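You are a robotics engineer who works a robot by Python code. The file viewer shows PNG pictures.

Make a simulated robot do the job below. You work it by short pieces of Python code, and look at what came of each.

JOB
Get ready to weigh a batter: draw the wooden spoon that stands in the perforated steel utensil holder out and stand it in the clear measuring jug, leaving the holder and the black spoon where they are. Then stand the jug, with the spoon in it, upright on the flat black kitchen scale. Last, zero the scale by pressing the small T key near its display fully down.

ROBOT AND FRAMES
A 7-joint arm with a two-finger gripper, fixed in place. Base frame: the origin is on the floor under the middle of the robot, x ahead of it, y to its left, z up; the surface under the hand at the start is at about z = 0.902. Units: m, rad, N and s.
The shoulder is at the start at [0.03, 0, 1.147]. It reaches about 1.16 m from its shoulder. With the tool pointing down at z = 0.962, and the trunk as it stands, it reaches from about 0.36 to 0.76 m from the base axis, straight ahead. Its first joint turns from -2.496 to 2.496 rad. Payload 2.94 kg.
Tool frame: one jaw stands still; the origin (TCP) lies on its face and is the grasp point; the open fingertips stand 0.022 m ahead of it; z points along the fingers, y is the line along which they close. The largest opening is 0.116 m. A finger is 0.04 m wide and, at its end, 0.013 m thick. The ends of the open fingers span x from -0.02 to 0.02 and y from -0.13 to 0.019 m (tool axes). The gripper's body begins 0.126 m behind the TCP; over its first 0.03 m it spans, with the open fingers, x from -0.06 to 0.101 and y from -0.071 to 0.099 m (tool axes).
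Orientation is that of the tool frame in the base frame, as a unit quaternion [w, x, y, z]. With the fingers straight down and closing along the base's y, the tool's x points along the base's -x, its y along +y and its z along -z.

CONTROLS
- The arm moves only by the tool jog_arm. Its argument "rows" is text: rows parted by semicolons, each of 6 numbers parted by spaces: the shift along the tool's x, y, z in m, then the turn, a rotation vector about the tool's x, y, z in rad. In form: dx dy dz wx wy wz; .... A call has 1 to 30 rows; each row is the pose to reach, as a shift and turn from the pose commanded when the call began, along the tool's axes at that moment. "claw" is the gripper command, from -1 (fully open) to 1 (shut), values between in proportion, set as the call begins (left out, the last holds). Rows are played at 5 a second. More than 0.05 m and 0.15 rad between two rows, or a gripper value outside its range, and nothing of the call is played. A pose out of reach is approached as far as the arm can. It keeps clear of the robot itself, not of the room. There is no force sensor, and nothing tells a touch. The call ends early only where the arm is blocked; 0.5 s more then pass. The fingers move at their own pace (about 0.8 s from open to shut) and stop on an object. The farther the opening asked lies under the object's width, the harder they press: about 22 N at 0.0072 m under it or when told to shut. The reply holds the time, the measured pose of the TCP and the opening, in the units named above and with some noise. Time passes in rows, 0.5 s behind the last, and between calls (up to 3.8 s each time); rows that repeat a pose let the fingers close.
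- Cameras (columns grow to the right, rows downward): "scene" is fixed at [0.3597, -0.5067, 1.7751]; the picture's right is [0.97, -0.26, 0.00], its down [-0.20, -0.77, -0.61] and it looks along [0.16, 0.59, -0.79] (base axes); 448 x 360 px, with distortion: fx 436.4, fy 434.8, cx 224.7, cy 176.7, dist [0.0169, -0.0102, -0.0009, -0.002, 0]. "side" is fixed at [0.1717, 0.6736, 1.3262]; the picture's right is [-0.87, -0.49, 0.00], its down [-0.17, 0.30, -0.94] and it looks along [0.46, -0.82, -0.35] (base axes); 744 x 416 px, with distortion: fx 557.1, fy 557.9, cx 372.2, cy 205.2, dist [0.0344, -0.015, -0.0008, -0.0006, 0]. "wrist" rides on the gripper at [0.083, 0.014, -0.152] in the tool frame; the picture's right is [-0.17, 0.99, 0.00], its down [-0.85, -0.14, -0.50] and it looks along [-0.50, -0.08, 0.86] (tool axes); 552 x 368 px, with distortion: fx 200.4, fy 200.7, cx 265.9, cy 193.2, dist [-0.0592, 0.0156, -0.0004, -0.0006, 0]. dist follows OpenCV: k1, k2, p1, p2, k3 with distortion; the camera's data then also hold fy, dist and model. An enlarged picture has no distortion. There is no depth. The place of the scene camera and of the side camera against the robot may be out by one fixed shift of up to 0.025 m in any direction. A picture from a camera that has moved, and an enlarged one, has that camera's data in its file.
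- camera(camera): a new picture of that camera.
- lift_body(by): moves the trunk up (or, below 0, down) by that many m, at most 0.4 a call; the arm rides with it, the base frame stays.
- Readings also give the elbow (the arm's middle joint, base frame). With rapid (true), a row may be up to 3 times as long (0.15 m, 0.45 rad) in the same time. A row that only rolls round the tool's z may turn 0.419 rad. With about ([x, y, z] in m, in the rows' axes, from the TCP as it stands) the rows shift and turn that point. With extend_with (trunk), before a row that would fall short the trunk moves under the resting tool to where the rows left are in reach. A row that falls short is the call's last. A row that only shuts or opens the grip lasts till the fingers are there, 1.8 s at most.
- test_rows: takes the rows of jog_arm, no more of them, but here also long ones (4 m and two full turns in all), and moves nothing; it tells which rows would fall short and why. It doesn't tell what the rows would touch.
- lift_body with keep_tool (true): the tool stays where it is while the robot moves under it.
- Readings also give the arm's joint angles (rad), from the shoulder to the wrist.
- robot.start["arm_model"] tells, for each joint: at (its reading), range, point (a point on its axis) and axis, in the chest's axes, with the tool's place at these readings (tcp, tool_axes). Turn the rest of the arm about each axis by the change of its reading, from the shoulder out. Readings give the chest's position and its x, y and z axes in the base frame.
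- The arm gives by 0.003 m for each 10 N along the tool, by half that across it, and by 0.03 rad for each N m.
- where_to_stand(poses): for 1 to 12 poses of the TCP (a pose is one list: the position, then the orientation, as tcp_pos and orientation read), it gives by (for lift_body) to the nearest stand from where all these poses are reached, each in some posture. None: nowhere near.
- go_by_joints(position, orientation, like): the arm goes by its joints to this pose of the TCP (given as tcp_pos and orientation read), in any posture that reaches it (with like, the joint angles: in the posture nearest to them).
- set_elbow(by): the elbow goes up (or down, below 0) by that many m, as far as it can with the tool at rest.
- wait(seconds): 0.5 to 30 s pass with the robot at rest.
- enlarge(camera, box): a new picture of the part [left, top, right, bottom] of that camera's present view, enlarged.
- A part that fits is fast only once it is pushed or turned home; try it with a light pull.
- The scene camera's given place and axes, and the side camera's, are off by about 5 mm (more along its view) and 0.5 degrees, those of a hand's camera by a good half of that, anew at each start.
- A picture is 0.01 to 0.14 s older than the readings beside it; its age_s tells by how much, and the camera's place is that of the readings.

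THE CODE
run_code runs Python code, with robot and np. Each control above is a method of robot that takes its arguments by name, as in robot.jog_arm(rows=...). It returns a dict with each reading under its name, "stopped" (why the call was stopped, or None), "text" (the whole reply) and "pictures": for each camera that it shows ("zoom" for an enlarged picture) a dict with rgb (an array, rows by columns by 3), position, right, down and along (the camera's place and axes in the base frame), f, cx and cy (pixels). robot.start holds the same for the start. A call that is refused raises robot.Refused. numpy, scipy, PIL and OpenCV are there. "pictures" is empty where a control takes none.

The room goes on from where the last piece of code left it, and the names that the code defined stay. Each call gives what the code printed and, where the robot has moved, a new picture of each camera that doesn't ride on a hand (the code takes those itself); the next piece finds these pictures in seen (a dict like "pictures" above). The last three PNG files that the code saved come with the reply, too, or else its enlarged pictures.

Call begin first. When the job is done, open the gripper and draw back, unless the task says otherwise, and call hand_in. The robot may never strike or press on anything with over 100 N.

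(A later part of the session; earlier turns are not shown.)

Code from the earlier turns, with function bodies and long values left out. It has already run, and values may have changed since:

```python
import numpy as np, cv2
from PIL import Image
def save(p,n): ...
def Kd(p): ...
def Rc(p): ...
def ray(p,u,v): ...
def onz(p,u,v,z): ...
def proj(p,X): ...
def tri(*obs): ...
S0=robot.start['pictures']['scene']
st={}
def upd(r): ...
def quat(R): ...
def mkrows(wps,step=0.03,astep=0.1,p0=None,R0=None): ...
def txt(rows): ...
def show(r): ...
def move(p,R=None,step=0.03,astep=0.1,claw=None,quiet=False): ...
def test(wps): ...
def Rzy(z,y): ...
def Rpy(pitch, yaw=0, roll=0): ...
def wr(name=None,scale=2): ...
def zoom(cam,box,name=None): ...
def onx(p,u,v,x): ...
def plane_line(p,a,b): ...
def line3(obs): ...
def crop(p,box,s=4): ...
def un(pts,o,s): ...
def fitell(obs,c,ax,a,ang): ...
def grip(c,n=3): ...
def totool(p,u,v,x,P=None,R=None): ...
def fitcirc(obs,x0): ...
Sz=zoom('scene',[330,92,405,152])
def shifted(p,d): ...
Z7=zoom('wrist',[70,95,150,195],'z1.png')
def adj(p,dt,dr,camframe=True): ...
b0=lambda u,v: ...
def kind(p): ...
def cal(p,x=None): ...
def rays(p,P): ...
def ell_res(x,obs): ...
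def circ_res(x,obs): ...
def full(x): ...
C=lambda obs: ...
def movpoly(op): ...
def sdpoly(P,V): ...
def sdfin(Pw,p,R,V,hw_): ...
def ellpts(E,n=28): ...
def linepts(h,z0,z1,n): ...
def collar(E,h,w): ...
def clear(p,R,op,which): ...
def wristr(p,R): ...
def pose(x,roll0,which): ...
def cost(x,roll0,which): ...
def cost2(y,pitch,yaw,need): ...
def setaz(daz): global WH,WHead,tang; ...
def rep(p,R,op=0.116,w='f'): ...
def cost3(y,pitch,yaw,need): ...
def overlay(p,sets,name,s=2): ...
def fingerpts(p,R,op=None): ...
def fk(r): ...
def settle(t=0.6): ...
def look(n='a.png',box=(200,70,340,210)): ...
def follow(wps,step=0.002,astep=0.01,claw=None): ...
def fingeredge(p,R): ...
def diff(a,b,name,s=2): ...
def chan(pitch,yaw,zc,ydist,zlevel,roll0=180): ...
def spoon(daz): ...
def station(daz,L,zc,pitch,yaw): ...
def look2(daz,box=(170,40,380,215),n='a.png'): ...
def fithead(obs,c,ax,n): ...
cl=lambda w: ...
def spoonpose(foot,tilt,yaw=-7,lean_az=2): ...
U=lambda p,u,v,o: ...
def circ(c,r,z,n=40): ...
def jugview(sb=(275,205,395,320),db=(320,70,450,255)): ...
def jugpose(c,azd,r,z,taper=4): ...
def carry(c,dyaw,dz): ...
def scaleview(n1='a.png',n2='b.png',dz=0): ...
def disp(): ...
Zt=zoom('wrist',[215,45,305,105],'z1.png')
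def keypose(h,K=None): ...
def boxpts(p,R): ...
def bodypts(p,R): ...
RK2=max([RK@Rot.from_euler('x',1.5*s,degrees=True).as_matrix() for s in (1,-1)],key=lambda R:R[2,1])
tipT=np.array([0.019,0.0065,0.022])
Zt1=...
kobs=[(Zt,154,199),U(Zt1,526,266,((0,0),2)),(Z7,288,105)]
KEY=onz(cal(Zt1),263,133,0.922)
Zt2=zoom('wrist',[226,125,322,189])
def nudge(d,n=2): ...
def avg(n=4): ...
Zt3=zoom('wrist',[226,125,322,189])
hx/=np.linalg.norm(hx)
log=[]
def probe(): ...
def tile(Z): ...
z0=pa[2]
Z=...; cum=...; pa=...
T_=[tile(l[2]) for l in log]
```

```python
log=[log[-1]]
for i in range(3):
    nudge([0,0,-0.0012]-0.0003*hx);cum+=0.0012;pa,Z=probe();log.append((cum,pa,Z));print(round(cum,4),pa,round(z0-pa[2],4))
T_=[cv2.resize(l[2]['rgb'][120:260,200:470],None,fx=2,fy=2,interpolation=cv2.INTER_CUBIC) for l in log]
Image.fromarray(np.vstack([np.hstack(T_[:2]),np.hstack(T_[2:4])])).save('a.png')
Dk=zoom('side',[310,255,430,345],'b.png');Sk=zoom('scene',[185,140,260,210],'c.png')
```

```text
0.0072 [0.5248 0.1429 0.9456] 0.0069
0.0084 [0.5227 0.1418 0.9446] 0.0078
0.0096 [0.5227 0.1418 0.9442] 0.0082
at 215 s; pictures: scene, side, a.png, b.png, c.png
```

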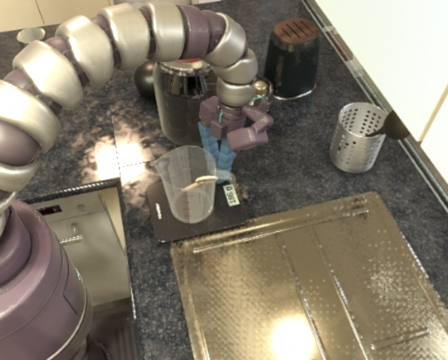

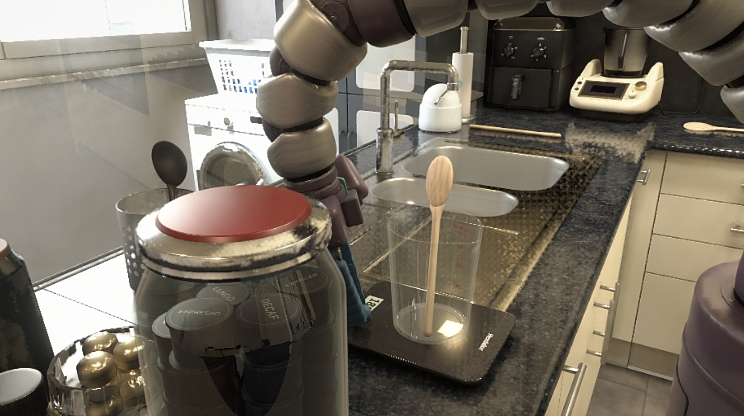

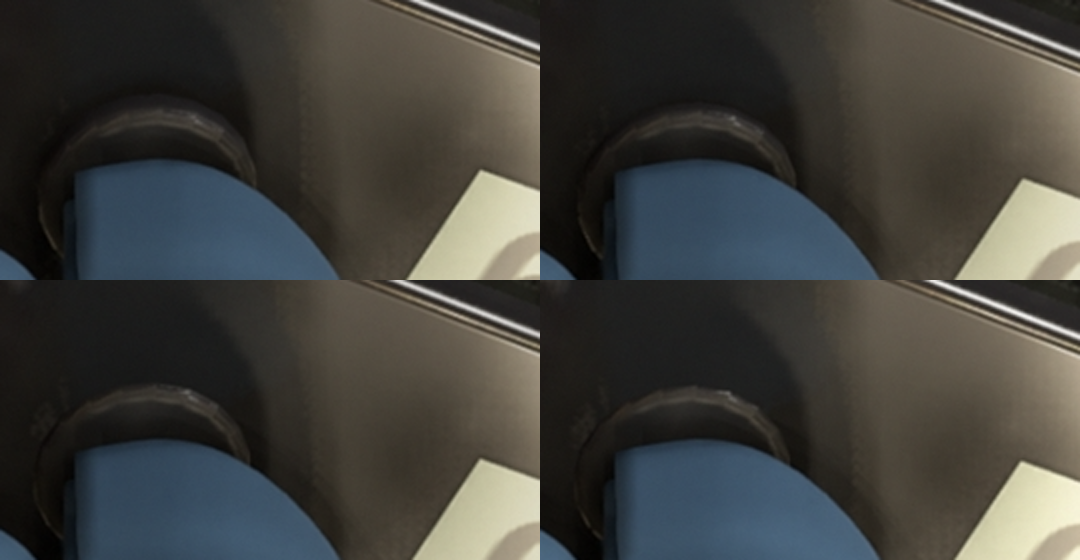

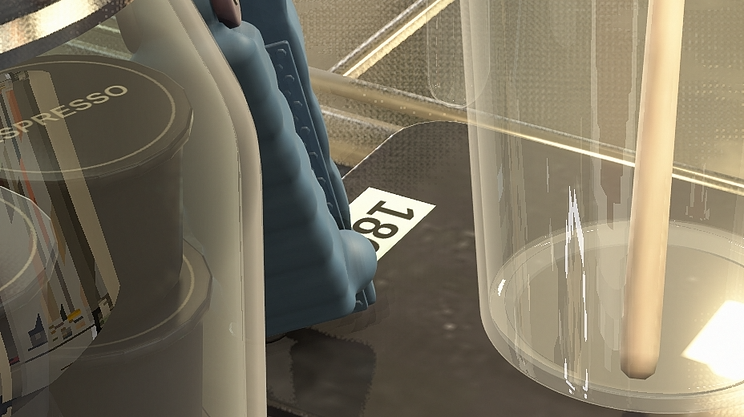

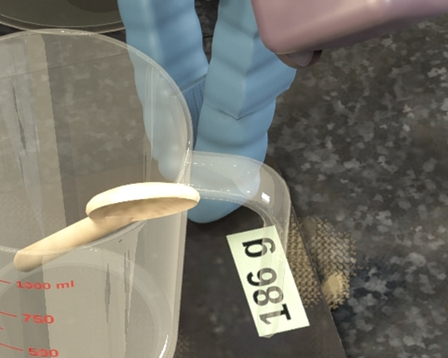

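```python
log=[log[-1]]
for i in range(2):
    nudge([0,0,-0.0012]-0.0002*hx);cum+=0.0012;pa,Z=probe();log.append((cum,pa,Z));print(round(cum,4),pa,round(z0-pa[2],4))
T_=[cv2.resize(l[2]['rgb'][120:260,200:470],None,fx=2,fy=2,interpolation=cv2.INTER_CUBIC) for l in log]
Image.fromarray(np.vstack(T_)).save('a.png')
Dk=zoom('side',[310,255,430,345],'b.png');Sk=zoom('scene',[185,140,260,210],'c.png')
```

```text
0.0108 [0.5227 0.1418 0.944 ] 0.0084
0.012 [0.5227 0.1418 0.944 ] 0.0084
at 219 s; pictures: scene, side, a.png, b.png, c.png
```

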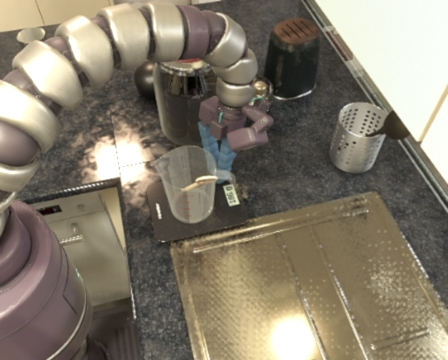

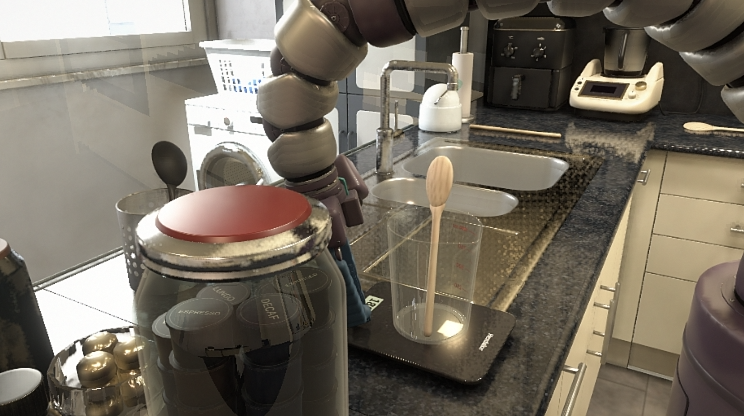

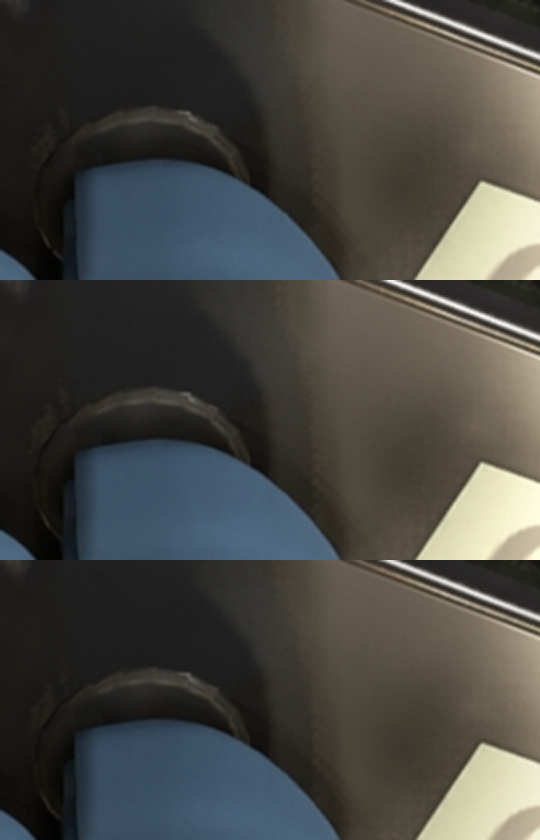

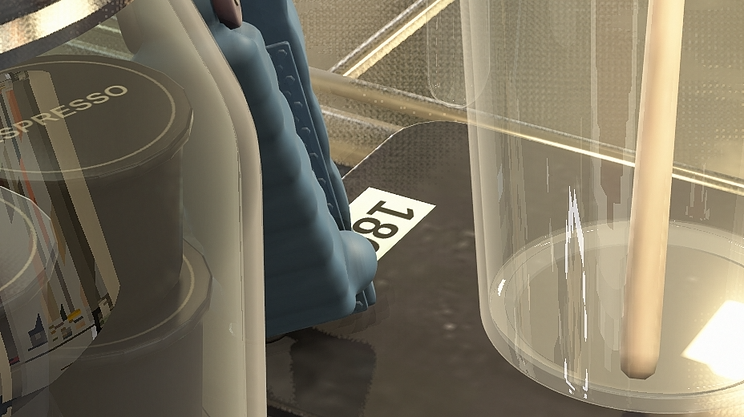

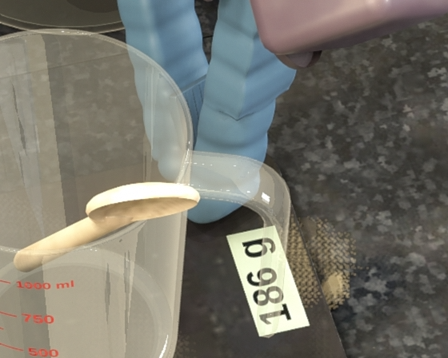

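```python
nudge([0,0,0.025],8);pa=avg(4);print(pa)
Dk=zoom('side',[310,255,430,345],'b.png');Sk=zoom('scene',[185,140,260,210],'c.png');Zt4=zoom('wrist',[226,115,332,189],'a.png')
```

```text
[0.523  0.1414 0.9659]
at 223 s; pictures: scene, side, b.png, c.png, a.png
```

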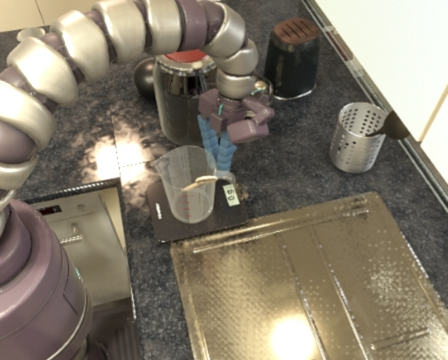

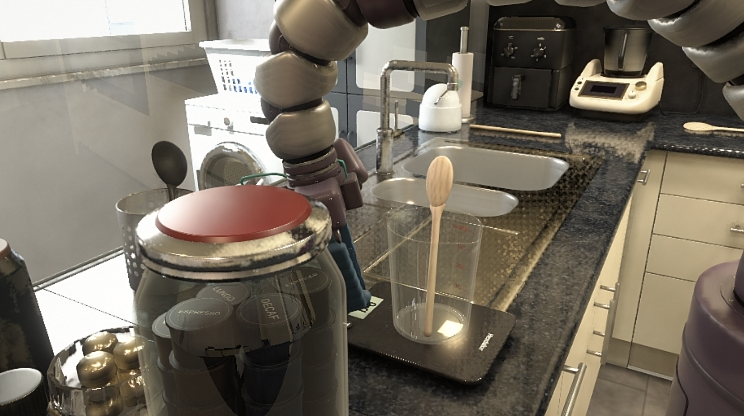

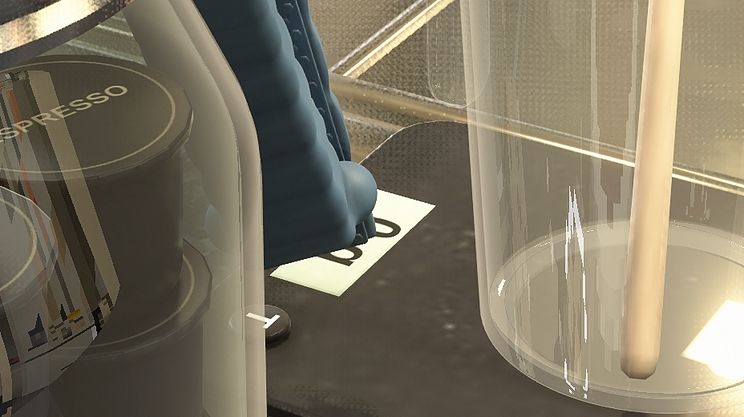

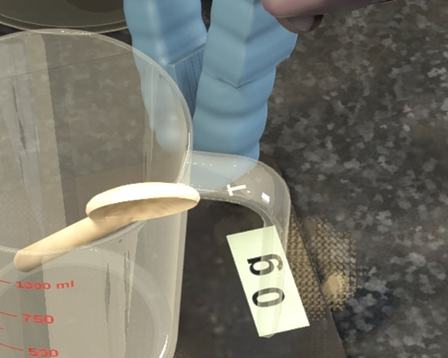

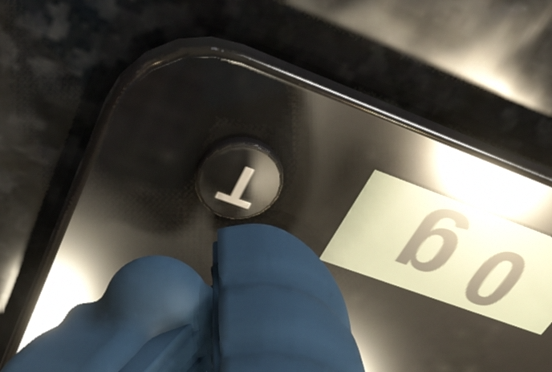

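```python
wps=[keypose(0.06),([0.535,0.125,1.09],Rpy(-9,33,180)),([0.51,0.115,1.16],Rpy(2,30,180)),([0.50,0.085,1.235],Rpy(14,30,180))]
r=test(wps)
if 'every row is in reach' in r['text']:
    for w_ in wps: move(*w_,step=0.012,astep=0.05,quiet=True)
    grip(-1,6);robot.wait(seconds=3);settle();show(st['r'])
Sa=zoom('scene',[135,120,285,255],'a.png');Da=zoom('side',[320,140,540,395],'b.png')
Sn6=zoom('scene',[330,92,405,152]);diff(Sz,Sn6,'d.png',1)
Sf=robot.camera(camera='scene')['pictures']['scene'];diff(S0,Sf,'e.png',1)
Image.fromarray(np.hstack([np.array(Image.open('d.png'))[:358],np.array(Image.open('e.png'))[:358]])).save('c.png')
```

```text
every row is in reach
opening 0.116 None
t 236.3 tcp [0.4981, 0.0854, 1.2341] z [ 0.2089  0.1176 -0.9708] y [ 0.4998 -0.8661  0.0026] open 0.116 stopped None 
  q [0.265, 0.023, -0.257, 0.346, 0.67, 0.494, 2.447] elbow [0.2071, 0.0788, 1.5556] trunk [-0.197, 0.293]
at 236 s; pictures: scene, side, d.png, e.png, c.png
```

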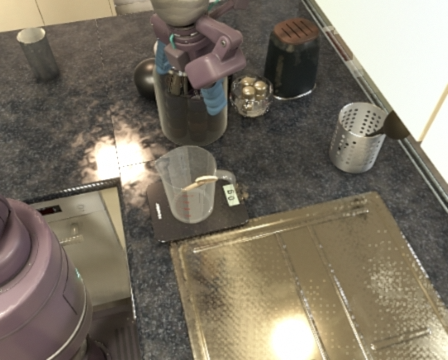

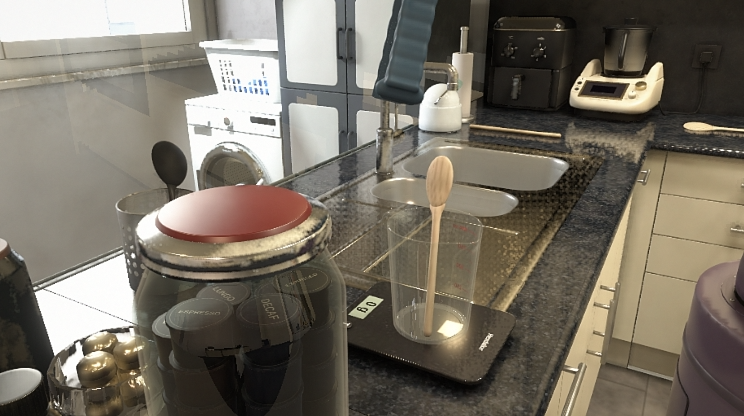

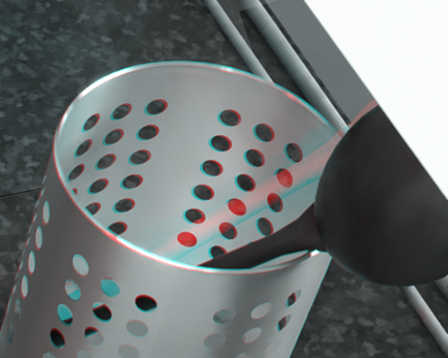

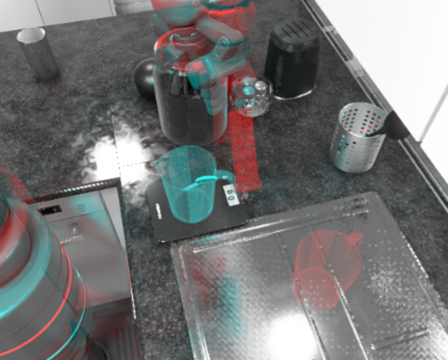

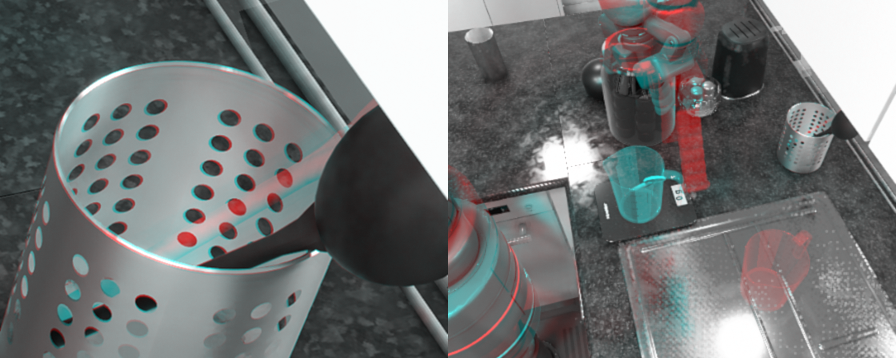

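Request:
hand_in()

```text
Handed in.
```

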